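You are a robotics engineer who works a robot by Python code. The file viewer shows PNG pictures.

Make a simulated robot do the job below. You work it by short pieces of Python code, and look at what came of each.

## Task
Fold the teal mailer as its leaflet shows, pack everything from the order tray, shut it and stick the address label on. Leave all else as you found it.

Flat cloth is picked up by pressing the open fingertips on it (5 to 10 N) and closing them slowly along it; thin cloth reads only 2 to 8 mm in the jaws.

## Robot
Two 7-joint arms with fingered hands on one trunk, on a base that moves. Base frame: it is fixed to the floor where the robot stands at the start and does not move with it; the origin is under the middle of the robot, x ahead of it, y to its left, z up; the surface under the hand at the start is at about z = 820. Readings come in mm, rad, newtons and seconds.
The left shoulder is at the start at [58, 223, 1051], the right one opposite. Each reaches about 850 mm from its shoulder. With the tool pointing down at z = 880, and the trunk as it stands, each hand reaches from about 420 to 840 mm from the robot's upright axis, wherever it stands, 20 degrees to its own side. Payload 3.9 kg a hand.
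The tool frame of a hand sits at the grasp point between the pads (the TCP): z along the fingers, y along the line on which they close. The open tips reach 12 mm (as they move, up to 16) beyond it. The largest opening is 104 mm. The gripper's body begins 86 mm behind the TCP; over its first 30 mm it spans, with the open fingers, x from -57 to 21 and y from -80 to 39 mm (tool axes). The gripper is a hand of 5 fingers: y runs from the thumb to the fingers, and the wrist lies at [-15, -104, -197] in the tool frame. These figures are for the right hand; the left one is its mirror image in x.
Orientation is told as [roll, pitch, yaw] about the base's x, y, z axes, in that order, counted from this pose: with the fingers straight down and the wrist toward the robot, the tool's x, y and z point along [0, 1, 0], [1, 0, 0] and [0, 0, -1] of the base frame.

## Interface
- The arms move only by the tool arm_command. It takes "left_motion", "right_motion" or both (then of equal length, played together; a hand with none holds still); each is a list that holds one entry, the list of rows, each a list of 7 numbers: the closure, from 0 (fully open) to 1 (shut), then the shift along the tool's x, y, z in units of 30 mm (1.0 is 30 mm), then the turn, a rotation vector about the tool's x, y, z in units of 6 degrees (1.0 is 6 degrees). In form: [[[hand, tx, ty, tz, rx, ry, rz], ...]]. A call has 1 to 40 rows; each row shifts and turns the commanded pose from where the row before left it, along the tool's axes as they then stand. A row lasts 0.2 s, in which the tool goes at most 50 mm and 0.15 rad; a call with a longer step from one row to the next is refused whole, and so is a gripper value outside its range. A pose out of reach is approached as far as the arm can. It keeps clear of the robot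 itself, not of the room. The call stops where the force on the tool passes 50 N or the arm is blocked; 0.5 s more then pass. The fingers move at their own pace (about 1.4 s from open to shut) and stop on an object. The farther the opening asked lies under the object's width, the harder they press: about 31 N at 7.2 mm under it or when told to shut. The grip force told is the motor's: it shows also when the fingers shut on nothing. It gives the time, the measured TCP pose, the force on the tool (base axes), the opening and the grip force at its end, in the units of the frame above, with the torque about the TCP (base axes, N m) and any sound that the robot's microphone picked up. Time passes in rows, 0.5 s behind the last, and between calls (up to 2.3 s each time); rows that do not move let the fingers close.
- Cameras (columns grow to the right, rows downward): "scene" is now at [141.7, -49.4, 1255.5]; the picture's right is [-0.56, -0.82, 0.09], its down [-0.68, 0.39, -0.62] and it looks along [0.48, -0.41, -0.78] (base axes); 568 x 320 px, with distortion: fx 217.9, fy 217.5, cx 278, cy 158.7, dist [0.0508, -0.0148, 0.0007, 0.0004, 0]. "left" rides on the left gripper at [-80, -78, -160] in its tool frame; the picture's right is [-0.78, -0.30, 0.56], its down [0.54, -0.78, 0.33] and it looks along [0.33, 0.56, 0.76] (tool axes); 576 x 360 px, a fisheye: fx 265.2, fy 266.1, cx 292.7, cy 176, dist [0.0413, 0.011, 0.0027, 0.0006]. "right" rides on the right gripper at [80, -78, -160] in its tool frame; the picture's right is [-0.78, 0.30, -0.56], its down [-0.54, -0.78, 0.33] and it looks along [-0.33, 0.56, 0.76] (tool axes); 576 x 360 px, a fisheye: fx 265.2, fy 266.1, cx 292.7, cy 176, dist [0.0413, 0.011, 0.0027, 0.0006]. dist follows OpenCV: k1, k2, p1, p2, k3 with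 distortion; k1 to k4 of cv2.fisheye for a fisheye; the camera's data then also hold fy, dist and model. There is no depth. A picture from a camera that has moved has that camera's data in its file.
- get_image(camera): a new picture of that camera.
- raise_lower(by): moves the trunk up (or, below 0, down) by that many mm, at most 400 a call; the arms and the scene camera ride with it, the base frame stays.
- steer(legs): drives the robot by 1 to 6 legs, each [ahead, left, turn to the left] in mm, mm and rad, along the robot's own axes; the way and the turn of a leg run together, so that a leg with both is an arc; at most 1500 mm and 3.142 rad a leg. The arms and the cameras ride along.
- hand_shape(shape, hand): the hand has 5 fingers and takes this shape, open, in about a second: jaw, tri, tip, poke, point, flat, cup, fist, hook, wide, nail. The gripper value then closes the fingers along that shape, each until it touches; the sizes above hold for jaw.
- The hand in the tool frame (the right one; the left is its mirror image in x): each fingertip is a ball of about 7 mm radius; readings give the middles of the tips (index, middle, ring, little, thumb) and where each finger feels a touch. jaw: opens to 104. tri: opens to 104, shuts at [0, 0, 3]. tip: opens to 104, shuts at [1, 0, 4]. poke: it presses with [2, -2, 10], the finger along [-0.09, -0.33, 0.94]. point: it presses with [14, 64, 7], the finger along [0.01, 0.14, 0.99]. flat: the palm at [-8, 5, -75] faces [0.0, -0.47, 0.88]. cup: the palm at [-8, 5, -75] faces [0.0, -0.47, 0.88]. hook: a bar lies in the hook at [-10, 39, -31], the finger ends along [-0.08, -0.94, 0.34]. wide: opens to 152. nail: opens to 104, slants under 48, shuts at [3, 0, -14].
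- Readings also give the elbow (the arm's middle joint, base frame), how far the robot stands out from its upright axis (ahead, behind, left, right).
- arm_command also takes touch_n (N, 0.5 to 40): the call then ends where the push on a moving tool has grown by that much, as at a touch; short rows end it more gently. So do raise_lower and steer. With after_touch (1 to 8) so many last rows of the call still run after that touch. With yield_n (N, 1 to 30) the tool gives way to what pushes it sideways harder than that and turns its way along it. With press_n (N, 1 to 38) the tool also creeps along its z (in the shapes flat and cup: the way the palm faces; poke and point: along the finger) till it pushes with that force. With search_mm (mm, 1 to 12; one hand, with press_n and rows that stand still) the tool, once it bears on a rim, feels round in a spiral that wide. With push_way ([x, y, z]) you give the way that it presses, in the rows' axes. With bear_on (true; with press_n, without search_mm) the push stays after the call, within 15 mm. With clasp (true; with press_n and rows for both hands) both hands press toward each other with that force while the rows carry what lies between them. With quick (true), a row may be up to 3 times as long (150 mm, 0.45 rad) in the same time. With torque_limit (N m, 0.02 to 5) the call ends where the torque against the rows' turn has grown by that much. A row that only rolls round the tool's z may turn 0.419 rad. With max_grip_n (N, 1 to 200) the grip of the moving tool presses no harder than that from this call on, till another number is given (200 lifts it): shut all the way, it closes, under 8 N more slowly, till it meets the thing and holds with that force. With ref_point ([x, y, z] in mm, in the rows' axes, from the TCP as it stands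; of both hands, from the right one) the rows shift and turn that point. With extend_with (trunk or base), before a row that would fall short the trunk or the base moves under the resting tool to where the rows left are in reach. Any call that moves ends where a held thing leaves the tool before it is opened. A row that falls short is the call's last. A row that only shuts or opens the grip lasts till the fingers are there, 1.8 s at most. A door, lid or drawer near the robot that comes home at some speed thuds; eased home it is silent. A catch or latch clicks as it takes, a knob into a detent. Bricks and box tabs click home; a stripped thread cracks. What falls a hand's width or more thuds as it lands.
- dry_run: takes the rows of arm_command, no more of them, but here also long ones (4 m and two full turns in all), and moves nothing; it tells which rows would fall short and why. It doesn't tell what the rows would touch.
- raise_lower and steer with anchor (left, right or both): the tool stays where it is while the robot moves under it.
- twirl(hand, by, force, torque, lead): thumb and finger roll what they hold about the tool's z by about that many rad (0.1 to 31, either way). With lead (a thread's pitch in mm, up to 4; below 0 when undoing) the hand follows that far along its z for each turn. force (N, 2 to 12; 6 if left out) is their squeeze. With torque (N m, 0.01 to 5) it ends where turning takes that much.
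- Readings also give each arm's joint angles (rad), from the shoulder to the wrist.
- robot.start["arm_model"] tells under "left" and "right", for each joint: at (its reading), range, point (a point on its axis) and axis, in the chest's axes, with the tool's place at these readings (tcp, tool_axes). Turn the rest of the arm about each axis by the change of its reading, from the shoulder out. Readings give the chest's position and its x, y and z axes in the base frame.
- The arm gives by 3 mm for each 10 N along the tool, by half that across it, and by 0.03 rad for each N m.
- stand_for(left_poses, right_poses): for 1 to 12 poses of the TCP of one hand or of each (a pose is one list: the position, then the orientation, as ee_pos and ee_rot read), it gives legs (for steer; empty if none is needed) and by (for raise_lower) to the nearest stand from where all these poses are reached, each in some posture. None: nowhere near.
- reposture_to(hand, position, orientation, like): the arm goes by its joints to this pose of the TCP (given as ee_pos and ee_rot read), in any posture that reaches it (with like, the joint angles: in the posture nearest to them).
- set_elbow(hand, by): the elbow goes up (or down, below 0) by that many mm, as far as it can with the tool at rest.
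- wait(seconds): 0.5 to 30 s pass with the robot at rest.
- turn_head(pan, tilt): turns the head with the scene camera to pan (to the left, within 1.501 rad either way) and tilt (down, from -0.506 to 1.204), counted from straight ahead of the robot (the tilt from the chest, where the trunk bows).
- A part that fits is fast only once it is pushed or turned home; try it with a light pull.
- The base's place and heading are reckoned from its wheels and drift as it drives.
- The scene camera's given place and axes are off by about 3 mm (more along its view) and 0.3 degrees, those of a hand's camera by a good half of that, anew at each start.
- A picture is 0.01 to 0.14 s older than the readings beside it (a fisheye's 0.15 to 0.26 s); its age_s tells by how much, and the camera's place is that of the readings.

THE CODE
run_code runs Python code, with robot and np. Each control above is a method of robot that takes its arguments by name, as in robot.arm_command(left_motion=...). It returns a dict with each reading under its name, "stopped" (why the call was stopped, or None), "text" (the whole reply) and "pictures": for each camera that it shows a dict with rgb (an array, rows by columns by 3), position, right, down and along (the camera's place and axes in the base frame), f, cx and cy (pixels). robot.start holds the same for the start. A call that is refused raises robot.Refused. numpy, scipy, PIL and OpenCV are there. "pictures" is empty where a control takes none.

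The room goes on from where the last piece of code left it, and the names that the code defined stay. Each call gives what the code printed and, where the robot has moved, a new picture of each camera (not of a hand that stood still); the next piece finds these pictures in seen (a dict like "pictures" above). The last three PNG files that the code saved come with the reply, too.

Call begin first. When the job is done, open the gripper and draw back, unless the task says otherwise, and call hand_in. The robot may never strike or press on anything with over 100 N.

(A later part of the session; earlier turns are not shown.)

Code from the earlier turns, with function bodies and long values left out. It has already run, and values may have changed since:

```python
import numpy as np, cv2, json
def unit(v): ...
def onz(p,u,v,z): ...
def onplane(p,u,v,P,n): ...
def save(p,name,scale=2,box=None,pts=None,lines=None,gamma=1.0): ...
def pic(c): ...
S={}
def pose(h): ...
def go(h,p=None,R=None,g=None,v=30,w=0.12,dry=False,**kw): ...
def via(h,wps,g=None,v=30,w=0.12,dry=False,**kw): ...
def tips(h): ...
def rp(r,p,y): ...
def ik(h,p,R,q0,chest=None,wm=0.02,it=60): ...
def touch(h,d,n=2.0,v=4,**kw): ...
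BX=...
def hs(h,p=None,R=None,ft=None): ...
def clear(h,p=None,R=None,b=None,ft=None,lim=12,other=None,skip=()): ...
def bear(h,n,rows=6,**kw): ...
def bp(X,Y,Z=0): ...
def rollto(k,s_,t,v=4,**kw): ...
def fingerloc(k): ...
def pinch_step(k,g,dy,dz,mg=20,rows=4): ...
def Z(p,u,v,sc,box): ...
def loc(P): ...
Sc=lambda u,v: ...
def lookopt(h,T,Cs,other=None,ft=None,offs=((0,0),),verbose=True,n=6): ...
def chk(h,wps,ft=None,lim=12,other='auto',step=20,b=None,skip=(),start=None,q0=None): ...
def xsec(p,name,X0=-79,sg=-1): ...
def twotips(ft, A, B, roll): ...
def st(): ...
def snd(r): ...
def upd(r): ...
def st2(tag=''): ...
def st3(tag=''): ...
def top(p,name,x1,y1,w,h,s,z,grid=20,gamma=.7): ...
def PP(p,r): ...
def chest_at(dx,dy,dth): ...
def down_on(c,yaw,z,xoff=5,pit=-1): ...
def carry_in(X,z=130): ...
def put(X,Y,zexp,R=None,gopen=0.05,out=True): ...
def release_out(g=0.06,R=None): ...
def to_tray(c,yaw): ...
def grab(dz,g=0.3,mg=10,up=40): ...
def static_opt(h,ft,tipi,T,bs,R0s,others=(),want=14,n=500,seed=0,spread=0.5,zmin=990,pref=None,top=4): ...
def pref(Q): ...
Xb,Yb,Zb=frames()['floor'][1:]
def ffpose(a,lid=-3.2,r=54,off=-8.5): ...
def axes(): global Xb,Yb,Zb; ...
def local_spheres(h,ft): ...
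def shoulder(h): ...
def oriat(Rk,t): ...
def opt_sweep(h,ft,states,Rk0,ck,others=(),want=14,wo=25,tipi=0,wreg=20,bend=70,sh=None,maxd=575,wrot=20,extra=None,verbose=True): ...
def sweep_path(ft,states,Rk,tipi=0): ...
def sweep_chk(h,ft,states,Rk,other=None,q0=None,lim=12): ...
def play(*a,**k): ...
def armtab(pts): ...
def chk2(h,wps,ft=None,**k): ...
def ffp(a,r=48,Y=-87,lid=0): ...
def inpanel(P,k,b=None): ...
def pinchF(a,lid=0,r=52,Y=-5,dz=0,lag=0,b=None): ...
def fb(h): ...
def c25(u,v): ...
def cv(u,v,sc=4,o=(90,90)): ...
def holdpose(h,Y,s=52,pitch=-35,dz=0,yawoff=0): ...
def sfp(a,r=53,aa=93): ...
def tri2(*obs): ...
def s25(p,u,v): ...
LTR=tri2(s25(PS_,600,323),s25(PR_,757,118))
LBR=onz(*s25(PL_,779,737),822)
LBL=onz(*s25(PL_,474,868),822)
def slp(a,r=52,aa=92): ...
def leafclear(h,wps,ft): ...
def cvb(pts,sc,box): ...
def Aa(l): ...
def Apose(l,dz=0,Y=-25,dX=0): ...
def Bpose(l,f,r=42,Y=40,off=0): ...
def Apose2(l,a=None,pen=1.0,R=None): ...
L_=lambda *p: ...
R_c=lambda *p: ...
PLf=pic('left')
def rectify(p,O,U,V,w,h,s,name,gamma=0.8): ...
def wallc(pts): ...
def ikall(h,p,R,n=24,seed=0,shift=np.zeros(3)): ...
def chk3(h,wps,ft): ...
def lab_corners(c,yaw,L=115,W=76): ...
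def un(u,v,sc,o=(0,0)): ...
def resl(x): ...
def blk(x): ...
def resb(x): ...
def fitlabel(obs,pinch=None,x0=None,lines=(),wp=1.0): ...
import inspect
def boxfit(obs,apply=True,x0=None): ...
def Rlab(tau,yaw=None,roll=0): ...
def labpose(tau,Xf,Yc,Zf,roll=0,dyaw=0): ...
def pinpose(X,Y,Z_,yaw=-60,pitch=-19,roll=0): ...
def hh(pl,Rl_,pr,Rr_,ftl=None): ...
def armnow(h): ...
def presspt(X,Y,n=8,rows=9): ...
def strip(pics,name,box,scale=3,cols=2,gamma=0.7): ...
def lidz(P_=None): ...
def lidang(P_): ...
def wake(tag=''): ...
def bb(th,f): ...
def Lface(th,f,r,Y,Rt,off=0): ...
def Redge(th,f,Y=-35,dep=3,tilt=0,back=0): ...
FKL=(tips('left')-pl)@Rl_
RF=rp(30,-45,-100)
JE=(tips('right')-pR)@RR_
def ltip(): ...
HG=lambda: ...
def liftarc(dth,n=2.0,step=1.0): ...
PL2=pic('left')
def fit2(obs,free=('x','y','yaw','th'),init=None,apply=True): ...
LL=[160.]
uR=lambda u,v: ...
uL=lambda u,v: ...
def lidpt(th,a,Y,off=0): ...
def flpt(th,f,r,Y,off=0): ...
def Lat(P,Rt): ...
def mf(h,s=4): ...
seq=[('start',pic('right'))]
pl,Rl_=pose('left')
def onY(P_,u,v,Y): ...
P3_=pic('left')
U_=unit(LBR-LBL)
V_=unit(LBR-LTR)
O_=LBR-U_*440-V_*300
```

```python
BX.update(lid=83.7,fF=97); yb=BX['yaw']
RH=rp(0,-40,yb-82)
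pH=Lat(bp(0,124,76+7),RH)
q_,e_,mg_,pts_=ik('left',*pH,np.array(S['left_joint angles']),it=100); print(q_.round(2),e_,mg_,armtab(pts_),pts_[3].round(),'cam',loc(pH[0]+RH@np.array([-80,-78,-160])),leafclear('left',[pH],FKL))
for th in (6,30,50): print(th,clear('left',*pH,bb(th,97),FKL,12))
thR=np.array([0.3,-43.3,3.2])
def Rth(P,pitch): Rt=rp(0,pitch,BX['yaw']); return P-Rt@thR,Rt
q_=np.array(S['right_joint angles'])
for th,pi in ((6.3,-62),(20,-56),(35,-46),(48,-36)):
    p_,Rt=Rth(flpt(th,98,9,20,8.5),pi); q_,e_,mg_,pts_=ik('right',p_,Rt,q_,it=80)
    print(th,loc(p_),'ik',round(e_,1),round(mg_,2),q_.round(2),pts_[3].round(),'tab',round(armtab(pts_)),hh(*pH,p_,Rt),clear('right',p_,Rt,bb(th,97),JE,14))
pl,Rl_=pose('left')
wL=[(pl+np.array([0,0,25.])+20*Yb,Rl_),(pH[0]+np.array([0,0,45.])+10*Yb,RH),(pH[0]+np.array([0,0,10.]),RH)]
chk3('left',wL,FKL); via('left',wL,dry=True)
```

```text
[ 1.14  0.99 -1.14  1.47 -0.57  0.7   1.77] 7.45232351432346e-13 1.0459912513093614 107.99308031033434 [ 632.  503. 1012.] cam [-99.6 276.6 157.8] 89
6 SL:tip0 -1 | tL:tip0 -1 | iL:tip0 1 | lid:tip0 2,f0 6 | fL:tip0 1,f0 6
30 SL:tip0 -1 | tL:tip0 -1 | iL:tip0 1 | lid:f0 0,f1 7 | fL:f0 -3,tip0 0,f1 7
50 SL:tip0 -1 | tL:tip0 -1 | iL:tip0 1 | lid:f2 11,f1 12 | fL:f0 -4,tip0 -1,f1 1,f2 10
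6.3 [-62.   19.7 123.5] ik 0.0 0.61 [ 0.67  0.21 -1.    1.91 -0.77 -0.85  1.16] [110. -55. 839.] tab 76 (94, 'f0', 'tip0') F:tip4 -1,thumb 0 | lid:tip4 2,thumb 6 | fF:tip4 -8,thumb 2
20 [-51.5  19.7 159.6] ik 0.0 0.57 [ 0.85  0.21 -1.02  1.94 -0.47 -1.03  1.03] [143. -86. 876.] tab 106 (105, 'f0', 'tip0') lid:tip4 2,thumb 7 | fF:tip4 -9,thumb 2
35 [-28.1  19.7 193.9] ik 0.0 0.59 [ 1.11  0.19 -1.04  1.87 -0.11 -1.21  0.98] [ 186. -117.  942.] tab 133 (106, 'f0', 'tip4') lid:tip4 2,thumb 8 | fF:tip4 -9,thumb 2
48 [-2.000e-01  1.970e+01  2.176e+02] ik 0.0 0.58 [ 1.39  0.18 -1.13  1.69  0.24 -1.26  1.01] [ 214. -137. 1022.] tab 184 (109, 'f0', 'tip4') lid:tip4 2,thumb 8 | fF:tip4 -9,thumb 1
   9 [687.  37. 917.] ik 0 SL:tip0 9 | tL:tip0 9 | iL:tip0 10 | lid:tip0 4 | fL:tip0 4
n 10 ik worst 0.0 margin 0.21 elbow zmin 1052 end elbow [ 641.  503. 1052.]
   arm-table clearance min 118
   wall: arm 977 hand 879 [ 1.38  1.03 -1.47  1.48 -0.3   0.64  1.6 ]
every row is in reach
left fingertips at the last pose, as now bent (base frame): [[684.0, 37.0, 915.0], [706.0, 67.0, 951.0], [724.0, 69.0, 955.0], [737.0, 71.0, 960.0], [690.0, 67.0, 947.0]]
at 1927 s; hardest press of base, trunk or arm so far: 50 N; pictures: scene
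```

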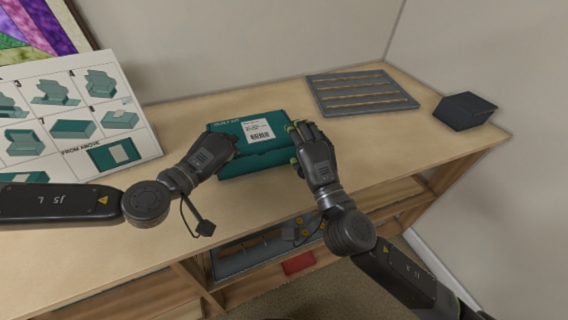

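```python
RH=rp(0,-50,yb-82)
pH=Lat(bp(5,125,76+7),RH)
q_,e_,mg_,pts_=ik('left',*pH,np.array(S['left_joint angles']),it=100); print(q_.round(2),e_,mg_,armtab(pts_),pts_[3].round(),'cam',loc(pH[0]+RH@np.array([-80,-78,-160])),leafclear('left',[pH],FKL))
for th in (30,50): print(th,clear('left',*pH,bb(th,97),FKL,12))
wL=[(pl+np.array([0,0,25.])+20*Yb,Rl_),(pH[0]+np.array([0,0,45.])+10*Yb,RH),(pH[0]+np.array([0,0,10.]),RH)]
chk3('left',wL,FKL)
via('left',wL,v=14,w=0.08); print(loc(ltip()),armnow('left'))
robot.wait(seconds=0.5)
PL2=pic('left'); PR2=pic('right')
def ov(P_,name,sc,box,th=None,f=None,gamma=0.65):
    th=90-BX['lid'] if th is None else th; f=BX['fF'] if f is None else f
    pts=[bp(-83,124,76),bp(-83,-124,76),bp(-83,124,0),bp(-83,-124,0),bp(83,126,76),lidpt(th,LL[0],114.5),lidpt(th,LL[0],-114.5),flpt(th,f,67,96),flpt(th,f,67,-96),flpt(th,f,55,109)]
    save(P_,name,sc,box,pts=pts,gamma=gamma)
ov(PL2,'l.png',4,(230,70,530,340)); ov(PR2,'r.png',4,(0,110,320,360))
```

```text
[ 0.84  0.87 -0.73  1.4  -0.62  0.81  1.68] 2.9046060590229147e-13 1.1161743406773252 74.46777677283 [608. 496. 951.] cam [-96.1 288.  128.1] 63
30 eBL:tip0 12 | SL:tip0 -1 | tL:tip0 -1 | iL:tip0 2 | lid:f0 6 | fL:f0 1,tip0 1
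50 eBL:tip0 12 | SL:tip0 -1 | tL:tip0 -1 | iL:tip0 2 | fL:f0 -1,tip0 0,f1 10
   9 [692.  36. 916.] ik 0 SL:tip0 9 | tL:tip0 9 | iL:tip0 10 | lid:tip0 5 | fL:tip0 5
n 10 ik worst 0.0 margin 0.21 elbow zmin 972 end elbow [617. 501. 972.]
   arm-table clearance min 90
   wall: arm 977 hand 879 [ 0.93  0.93 -0.87  1.41 -0.5   0.77  1.62]
  | left joints allow a turn about the tool's z of: [6.283, -4.189]
  | hardest press of base, trunk or arm so far: 50 N
  | stops so far: 1
left [692.0, 37.4, 918.4] rpy [0.0, -50.0, -107.0] F [-0.7, 0.0, -0.6] w 0.0 g 0.0
[  4.9 126.3  94.9] (88, [611.3, 499.8, 966.4], [0.899, 0.918, -0.812, 1.419, -0.548, 0.784, 1.658])
at 1932 s; hardest press of base, trunk or arm so far: 50 N; pictures: scene, left, l.png, r.png
```

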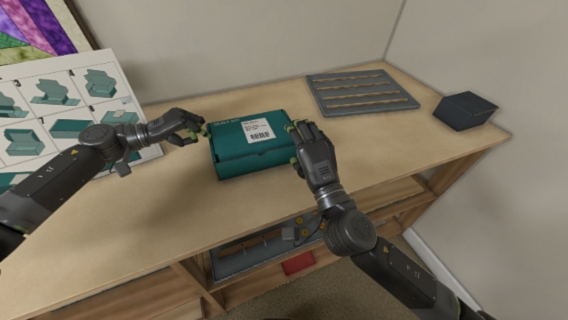

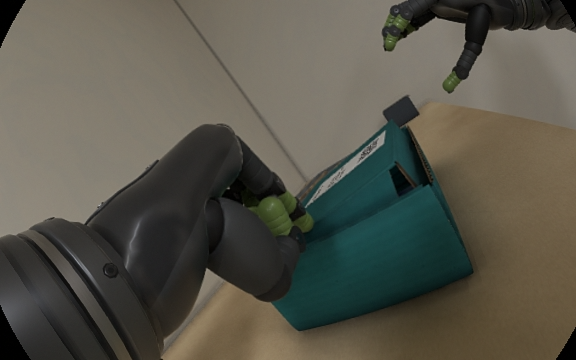

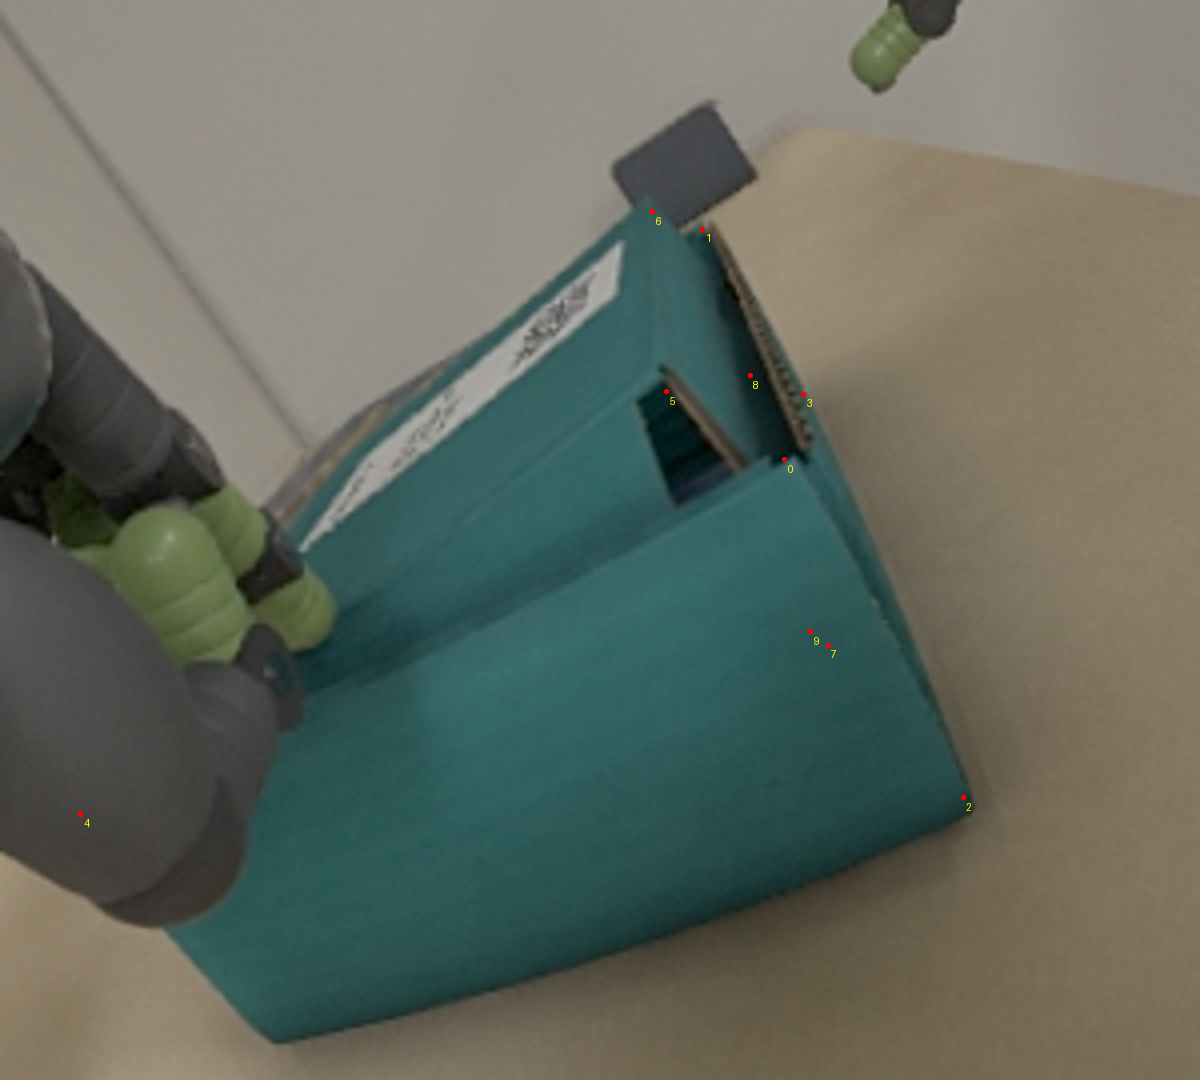

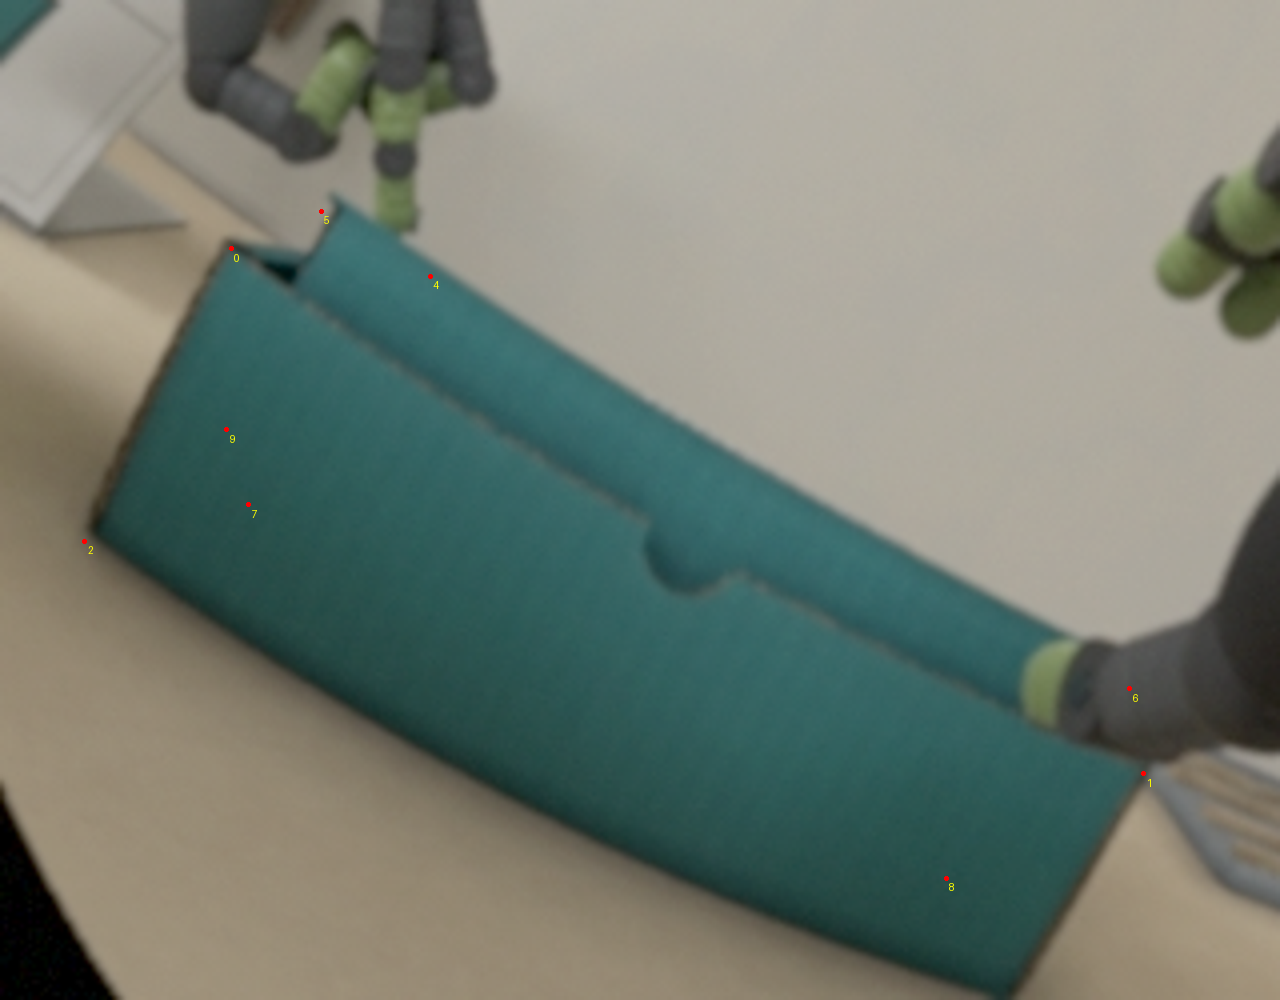

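```python
uL=lambda u,v: un(u,v,4,(230,70))
for nm,uv,Y_ in (('flap top',(666,370),109),('flap low',(743,466),109),('side top',(637,402),115),('side low',(674,503),115),('wall top',(808,450),121),('rim end',(797,462),126),('bottom F',(972,812),126),('bottom B',(276,1043),126),('lidback',(360,600),115)):
    print(nm,onY(PL2,*uL(*uv),Y_))
save(PL2,'l.png',14,(375,145,455,215),gamma=0.5)
```

```text
flap top [-72.4 109.   94.8]
flap low [-75. 109.  73.]
side top [-66.2 115.   94.2]
side low [-62.3 115.   75.5]
wall top [-86.8 121.   74.3]
rim end [-84.7 126.   75.4]
bottom F [-83.5 126.   -2.3]
bottom B [ 83.8 126.   -1.7]
lidback [ -2.1 115.   87.7]
at 1932 s; hardest press of base, trunk or arm so far: 50 N; pictures: l.png
```

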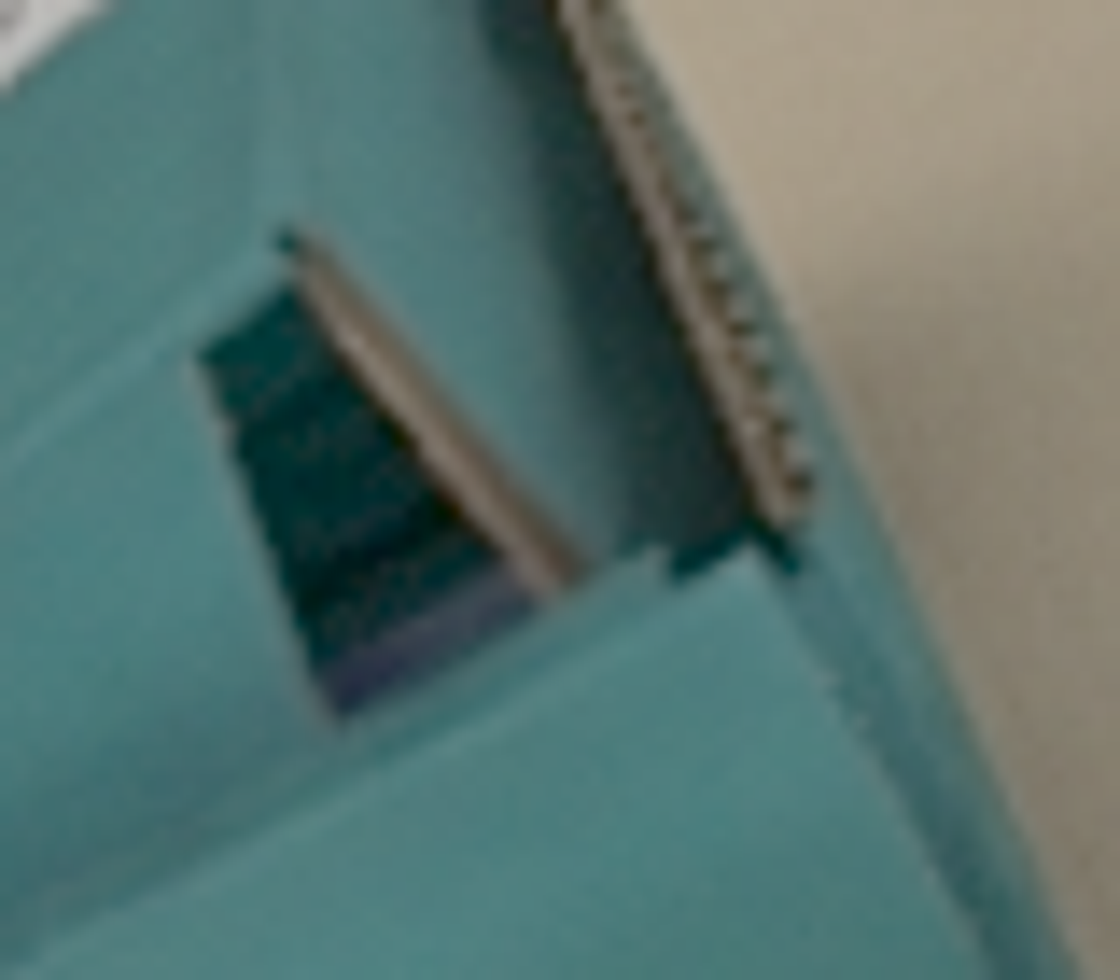

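```python
BX.update(lid=83.3,fF=90); LL[0]=156.
go('left',*Lat(bp(5,124,76+13),RH),v=3,quiet=True)
touch('left',np.array([0,0,-14.]),n=2.5,v=1.5,quiet=True); print(loc(ltip()),S.get('left_touch'))
Rl_=pose('left')[1]
bear('left',12,rows=8,push_way=(Rl_.T@np.array([0,0,-1.])).tolist()); print(loc(ltip()),mf('left',1))
def rthumb(): p_,R_=pose('right'); return p_+R_@thR
pT=Rth(flpt(6.7,90,9,20,8.5+16),-62)
wR=[(pT[0]-25*Xb+8*Zb-15*Yb,pT[1]),pT]
chk2('right',wR,JE,lim=5,other=hs('left',ft=FKL))
via('right',wR,v=12,w=0.06,quiet=True); print(loc(rthumb()),loc(tips('right')[4]),armnow('right'),S.get('left_still pressing with'))
robot.wait(seconds=0.5)
PL2=pic('left'); PR2=pic('right')
ov(PL2,'l.png',4,(270,40,530,300)); ov(PR2,'r.png',3,(40,100,400,360))
```

```text
[  6.9 123.5  82.4] [[-3.6, 0.5, 9.1], None, None, None, None]
  | left_mean force: [0.37, 0.88, 9.61]
  | left_still pressing with: 12
  | left_touch: [[-2.1, -0.1, 7.1], -, -, -, -]
  | right_mean force: [0.06, -0.15, -0.18]
  | left joints allow a turn about the tool's z of: [6.283, -4.189]
  | hardest press of base, trunk or arm so far: 50 N
  | stops so far: 1
left [690.9, 35.5, 902.8] rpy [-0.1, -50.2, -107.3] F [1.3, 0.7, 11.2] w 0.0 g 0.1
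[  4.7 124.1  79.4] [ 0.82  0.57 12.38]
n 6 ik worst 0.0 margin 0.32 elbow zmin 822 end elbow [ 99. -43. 828.]
   arm-table clearance min 86
[-95.8  19.9  87.2] [-95.2  19.5  86.5] (88, [99.4, -33.2, 821.7], [0.576, 0.178, -0.927, 1.974, -0.757, -0.826, 1.03]) 12
at 1942 s; hardest press of base, trunk or arm so far: 50 N; pictures: scene, right, left, l.png, r.png
```

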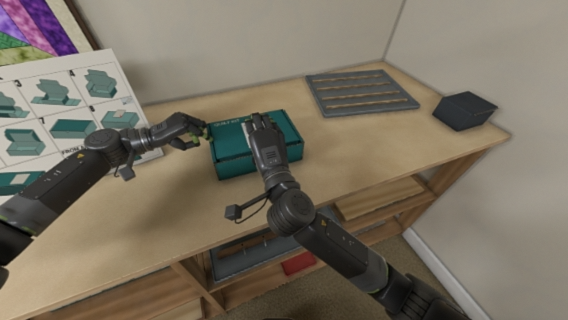

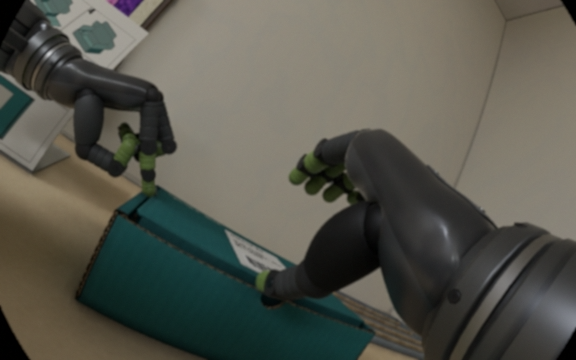

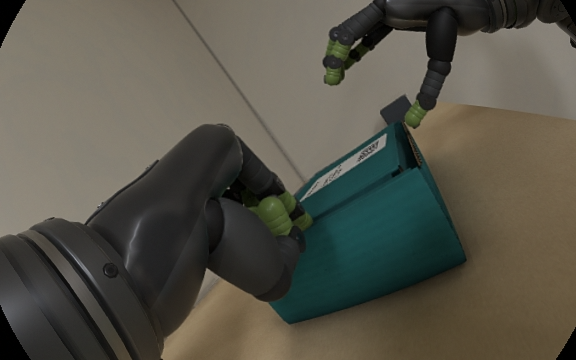

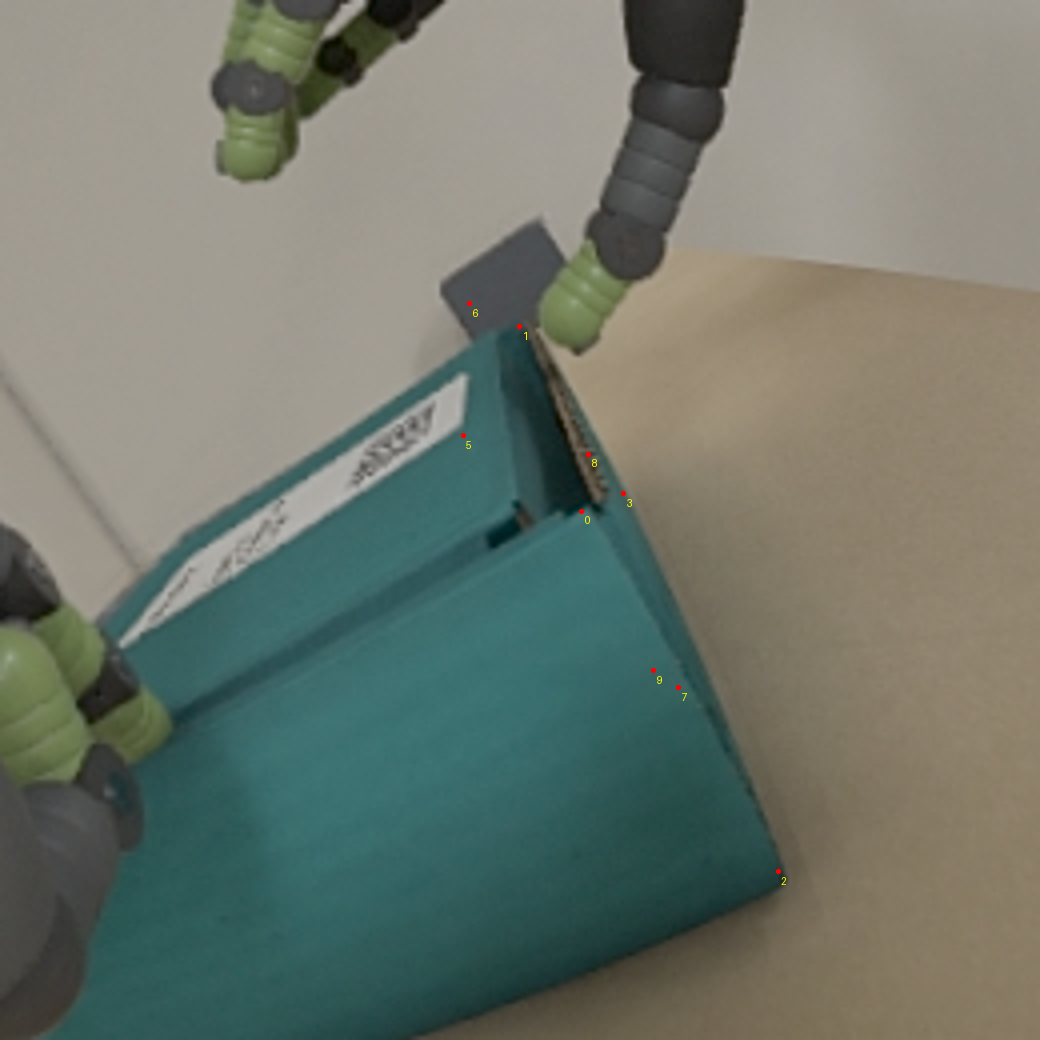

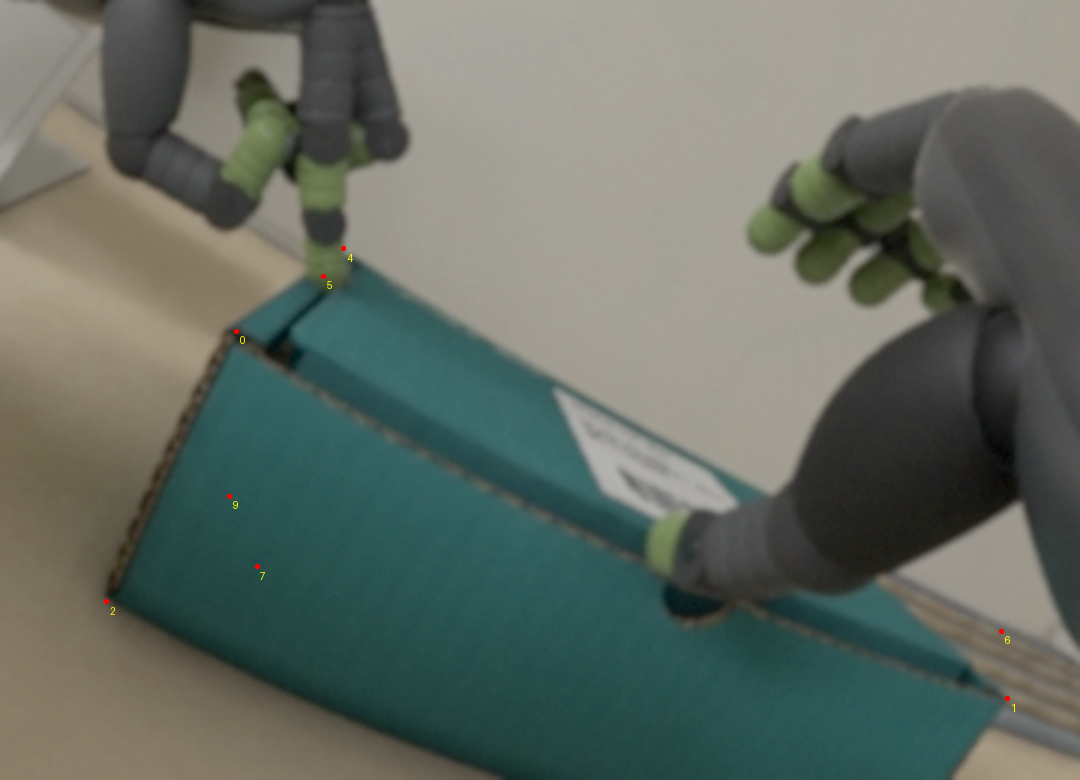

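```python
pl,Rl_=pose('left'); go('left',pl+np.array([0,0,25.])+6*Yb,Rl_,v=6,quiet=True)
go('left',*Lat(bp(5,129,76+13),RH),v=3,quiet=True); print(loc(ltip()))
touch('left',np.array([0,0,-14.]),n=2.5,v=1.5,quiet=True); print(loc(ltip()),S.get('left_touch'))
Rl_=pose('left')[1]
bear('left',11,rows=8,push_way=(Rl_.T@np.array([0,0,-1.])).tolist()); print(loc(ltip()),mf('left',1))
PL2=pic('left'); PR2=pic('right')
ov(PL2,'l.png',4,(270,40,530,300)); ov(PR2,'r.png',5,(60,130,300,330))
```

```text
[  4.1 130.5  88.1]
[  3.6 129.9  81.5] [[-3.1, -2.0, 9.0], None, None, None, None]
  | left_mean force: [0.53, 2.52, 7.34]
  | left_still pressing with: 11
  | left_touch: [[-2.8, 5.8, 9.8], -, -, -, -]
  | right_mean force: [0.1, 0.07, -0.08]
  | left joints allow a turn about the tool's z of: [6.283, -4.189]
  | hardest press of base, trunk or arm so far: 50 N
  | stops so far: 1
left [693.2, 41.8, 898.7] rpy [0.5, -50.8, -107.3] F [1.5, 0.6, 11.6] w 0.0 g 0.0
[  4.1 130.7  75.3] [ 0.04  0.95 11.74]
at 1950 s; hardest press of base, trunk or arm so far: 50 N; pictures: scene, left, l.png, r.png
```

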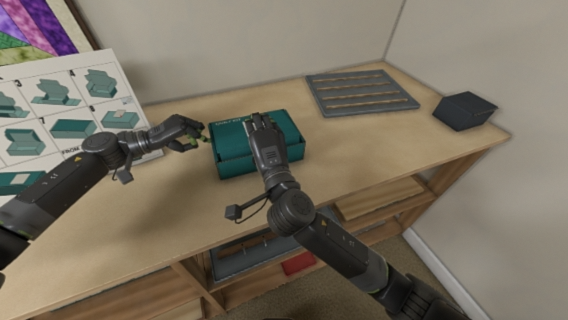

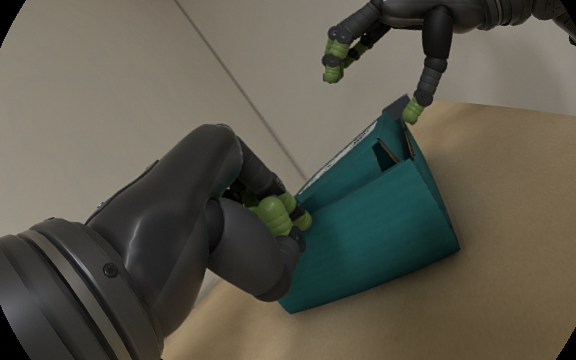

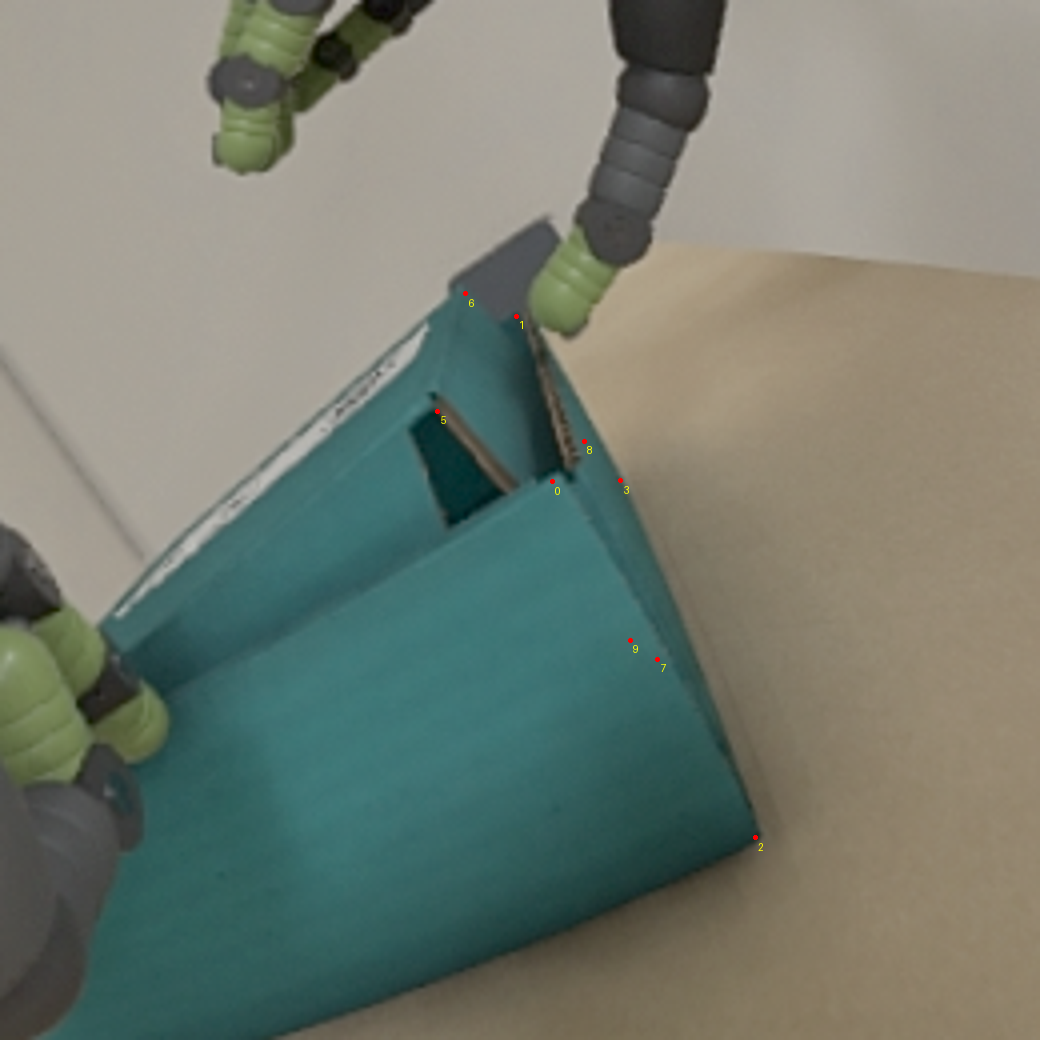

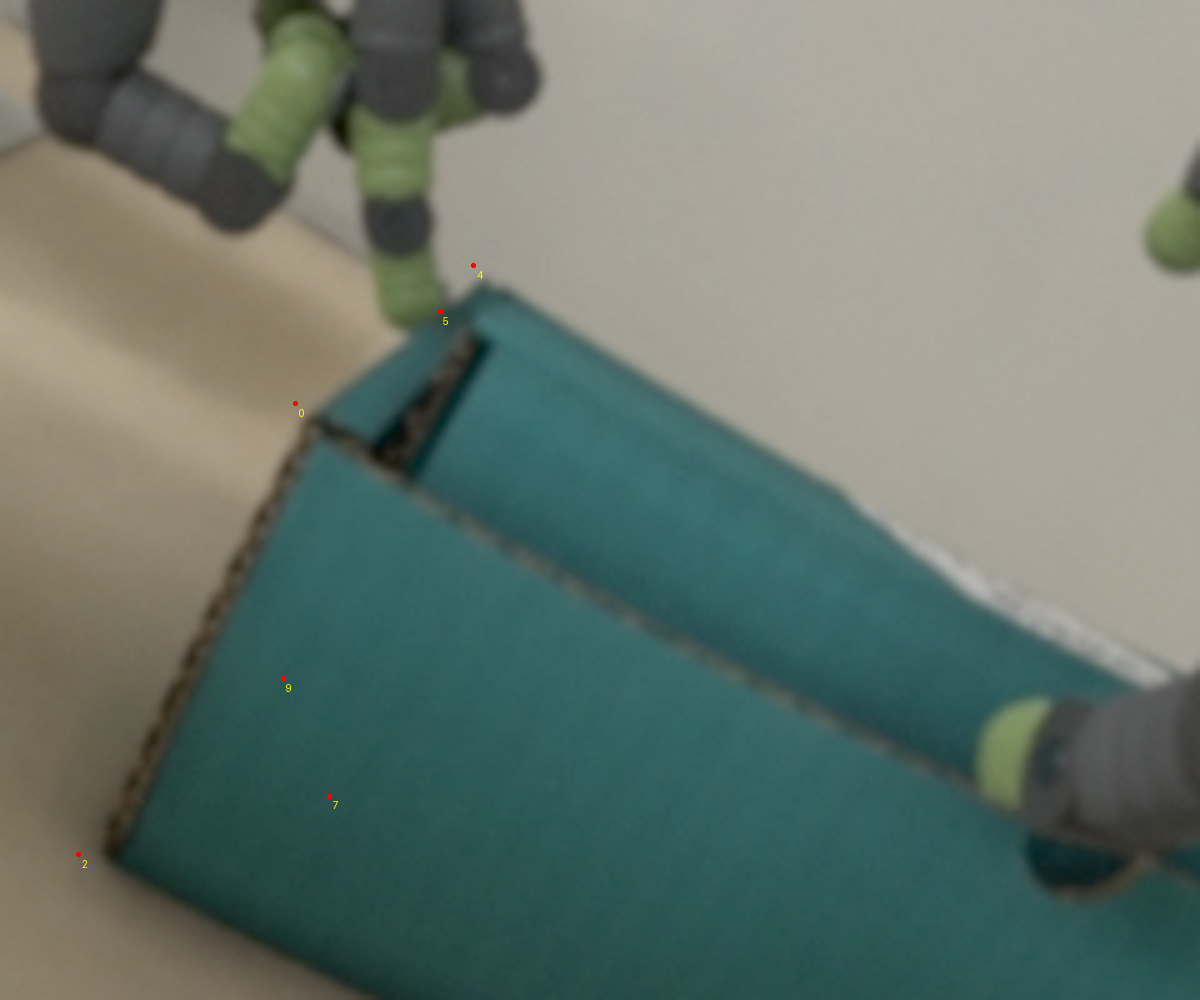

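```python
print(loc(tips('left')[0]))
pl,Rl_=pose('left'); go('left',pl+np.array([0,0,26.]),Rl_,v=5,quiet=True)
go('left',*Lat(bp(5,123,76+13),RH),v=3,quiet=True); print(loc(ltip()),loc(tips('left')[0]))
robot.wait(seconds=0.5)
PL2=pic('left'); PR2=pic('right')
save(PR2,'r.png',9,(100,150,200,240),pts=[ltip(),ltip()-13*Zb,bp(5,126,76),bp(5,116,76),bp(-83,124,76)],gamma=0.6); ov(PL2,'l.png',4,(270,80,530,340))
```

```text
[  4.9 129.3  76.8]
[  4.3 122.9  88.3] [  3.8 123.5  88.5]
at 1953 s; hardest press of base, trunk or arm so far: 50 N; pictures: scene, left, r.png, l.png
```

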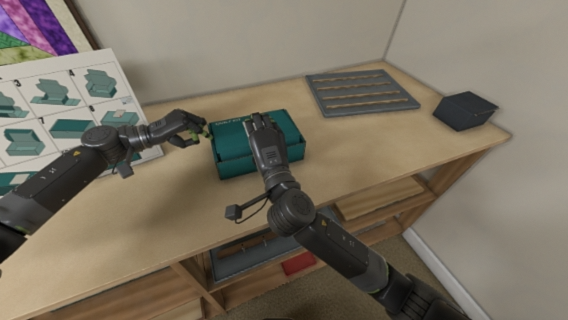

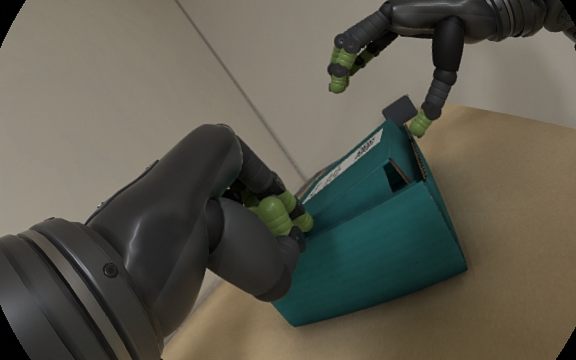

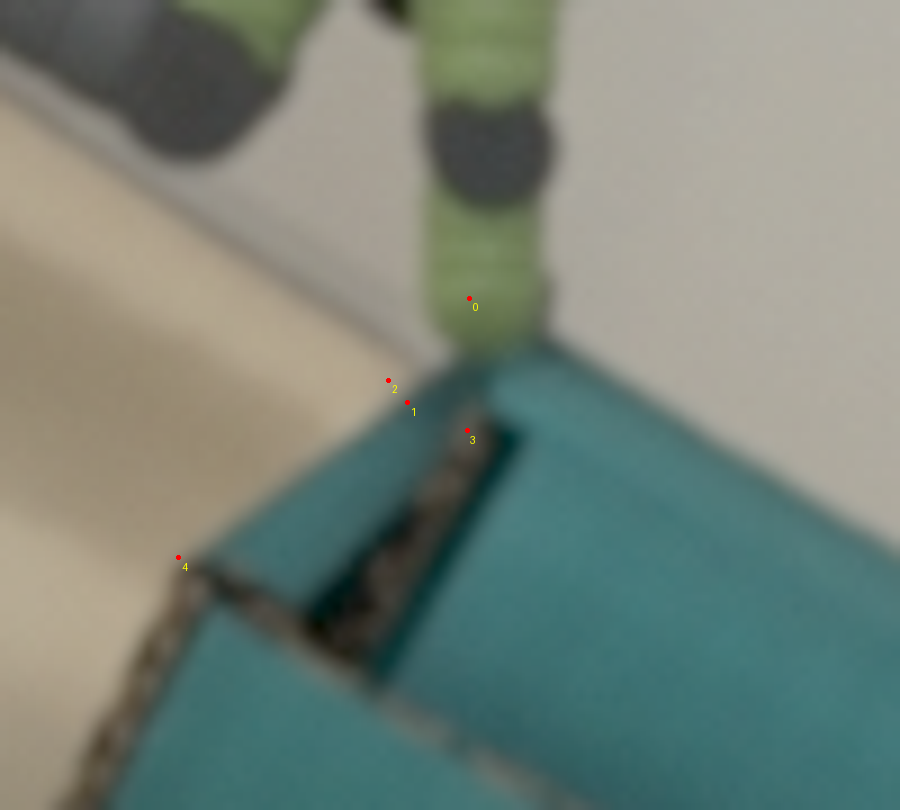

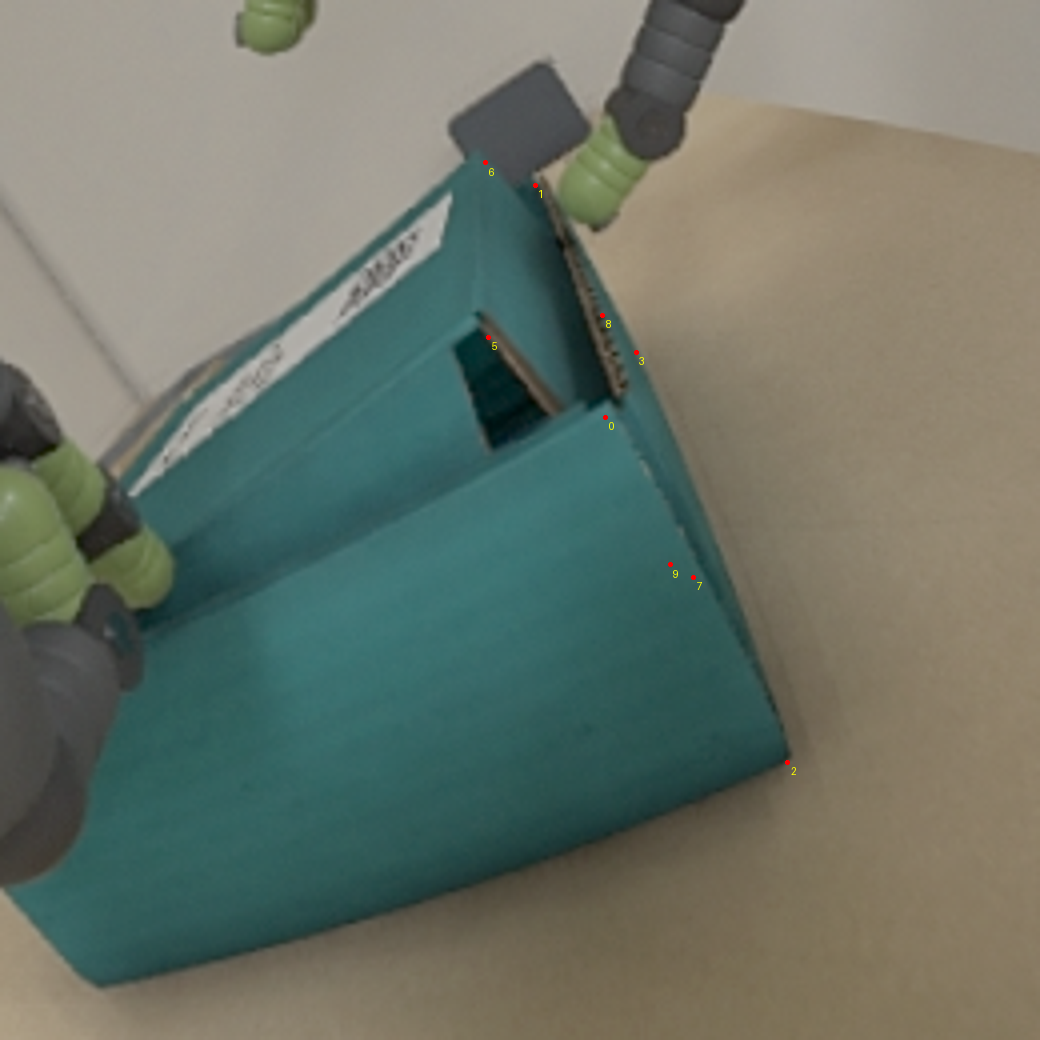

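```python
BX.update(x=BX['x']-2.5*Yb[0],y=BX['y']-2.5*Yb[1]); axes()
touch('left',np.array([0,0,-14.])-1.0*Yb,n=2.5,v=1.5,quiet=True); print(loc(ltip()),S.get('left_touch'))
Rl_=pose('left')[1]
bear('left',8,rows=8,push_way=(Rl_.T@np.array([0,0,-1.])).tolist()); print(loc(ltip()),mf('left',1))
go('right',*Rth(flpt(6.7,90,10,25,8.5+8),-62),v=3,quiet=True); print(loc(rthumb()))
PL2=pic('left'); PR2=pic('right')
ov(PL2,'l.png',4,(270,40,530,300)); ov(PR2,'r.png',5,(60,130,300,330))
```

```text
[  3.2 124.9  81.9] [[-2.2, -3.9, 6.5], None, None, None, None]
  | left_mean force: [0.44, 2.43, 6.13]
  | left_still pressing with: 8
  | left_touch: [[-3.1, 0.4, 7.8], -, -, -, -]
  | right_mean force: [0.23, 0.04, -0.06]
  | left joints allow a turn about the tool's z of: [6.283, -4.189]
  | hardest press of base, trunk or arm so far: 50 N
  | stops so far: 1
left [689.8, 33.9, 903.1] rpy [-0.3, -50.2, -106.7] F [0.1, 1.9, 8.9] w 0.0 g 0.0
[  4.4 124.7  79.7] [0.25 1.21 9.19]
[-89.6  25.7  87. ]
at 1959 s; hardest press of base, trunk or arm so far: 50 N; pictures: scene, right, left, l.png, r.png
```

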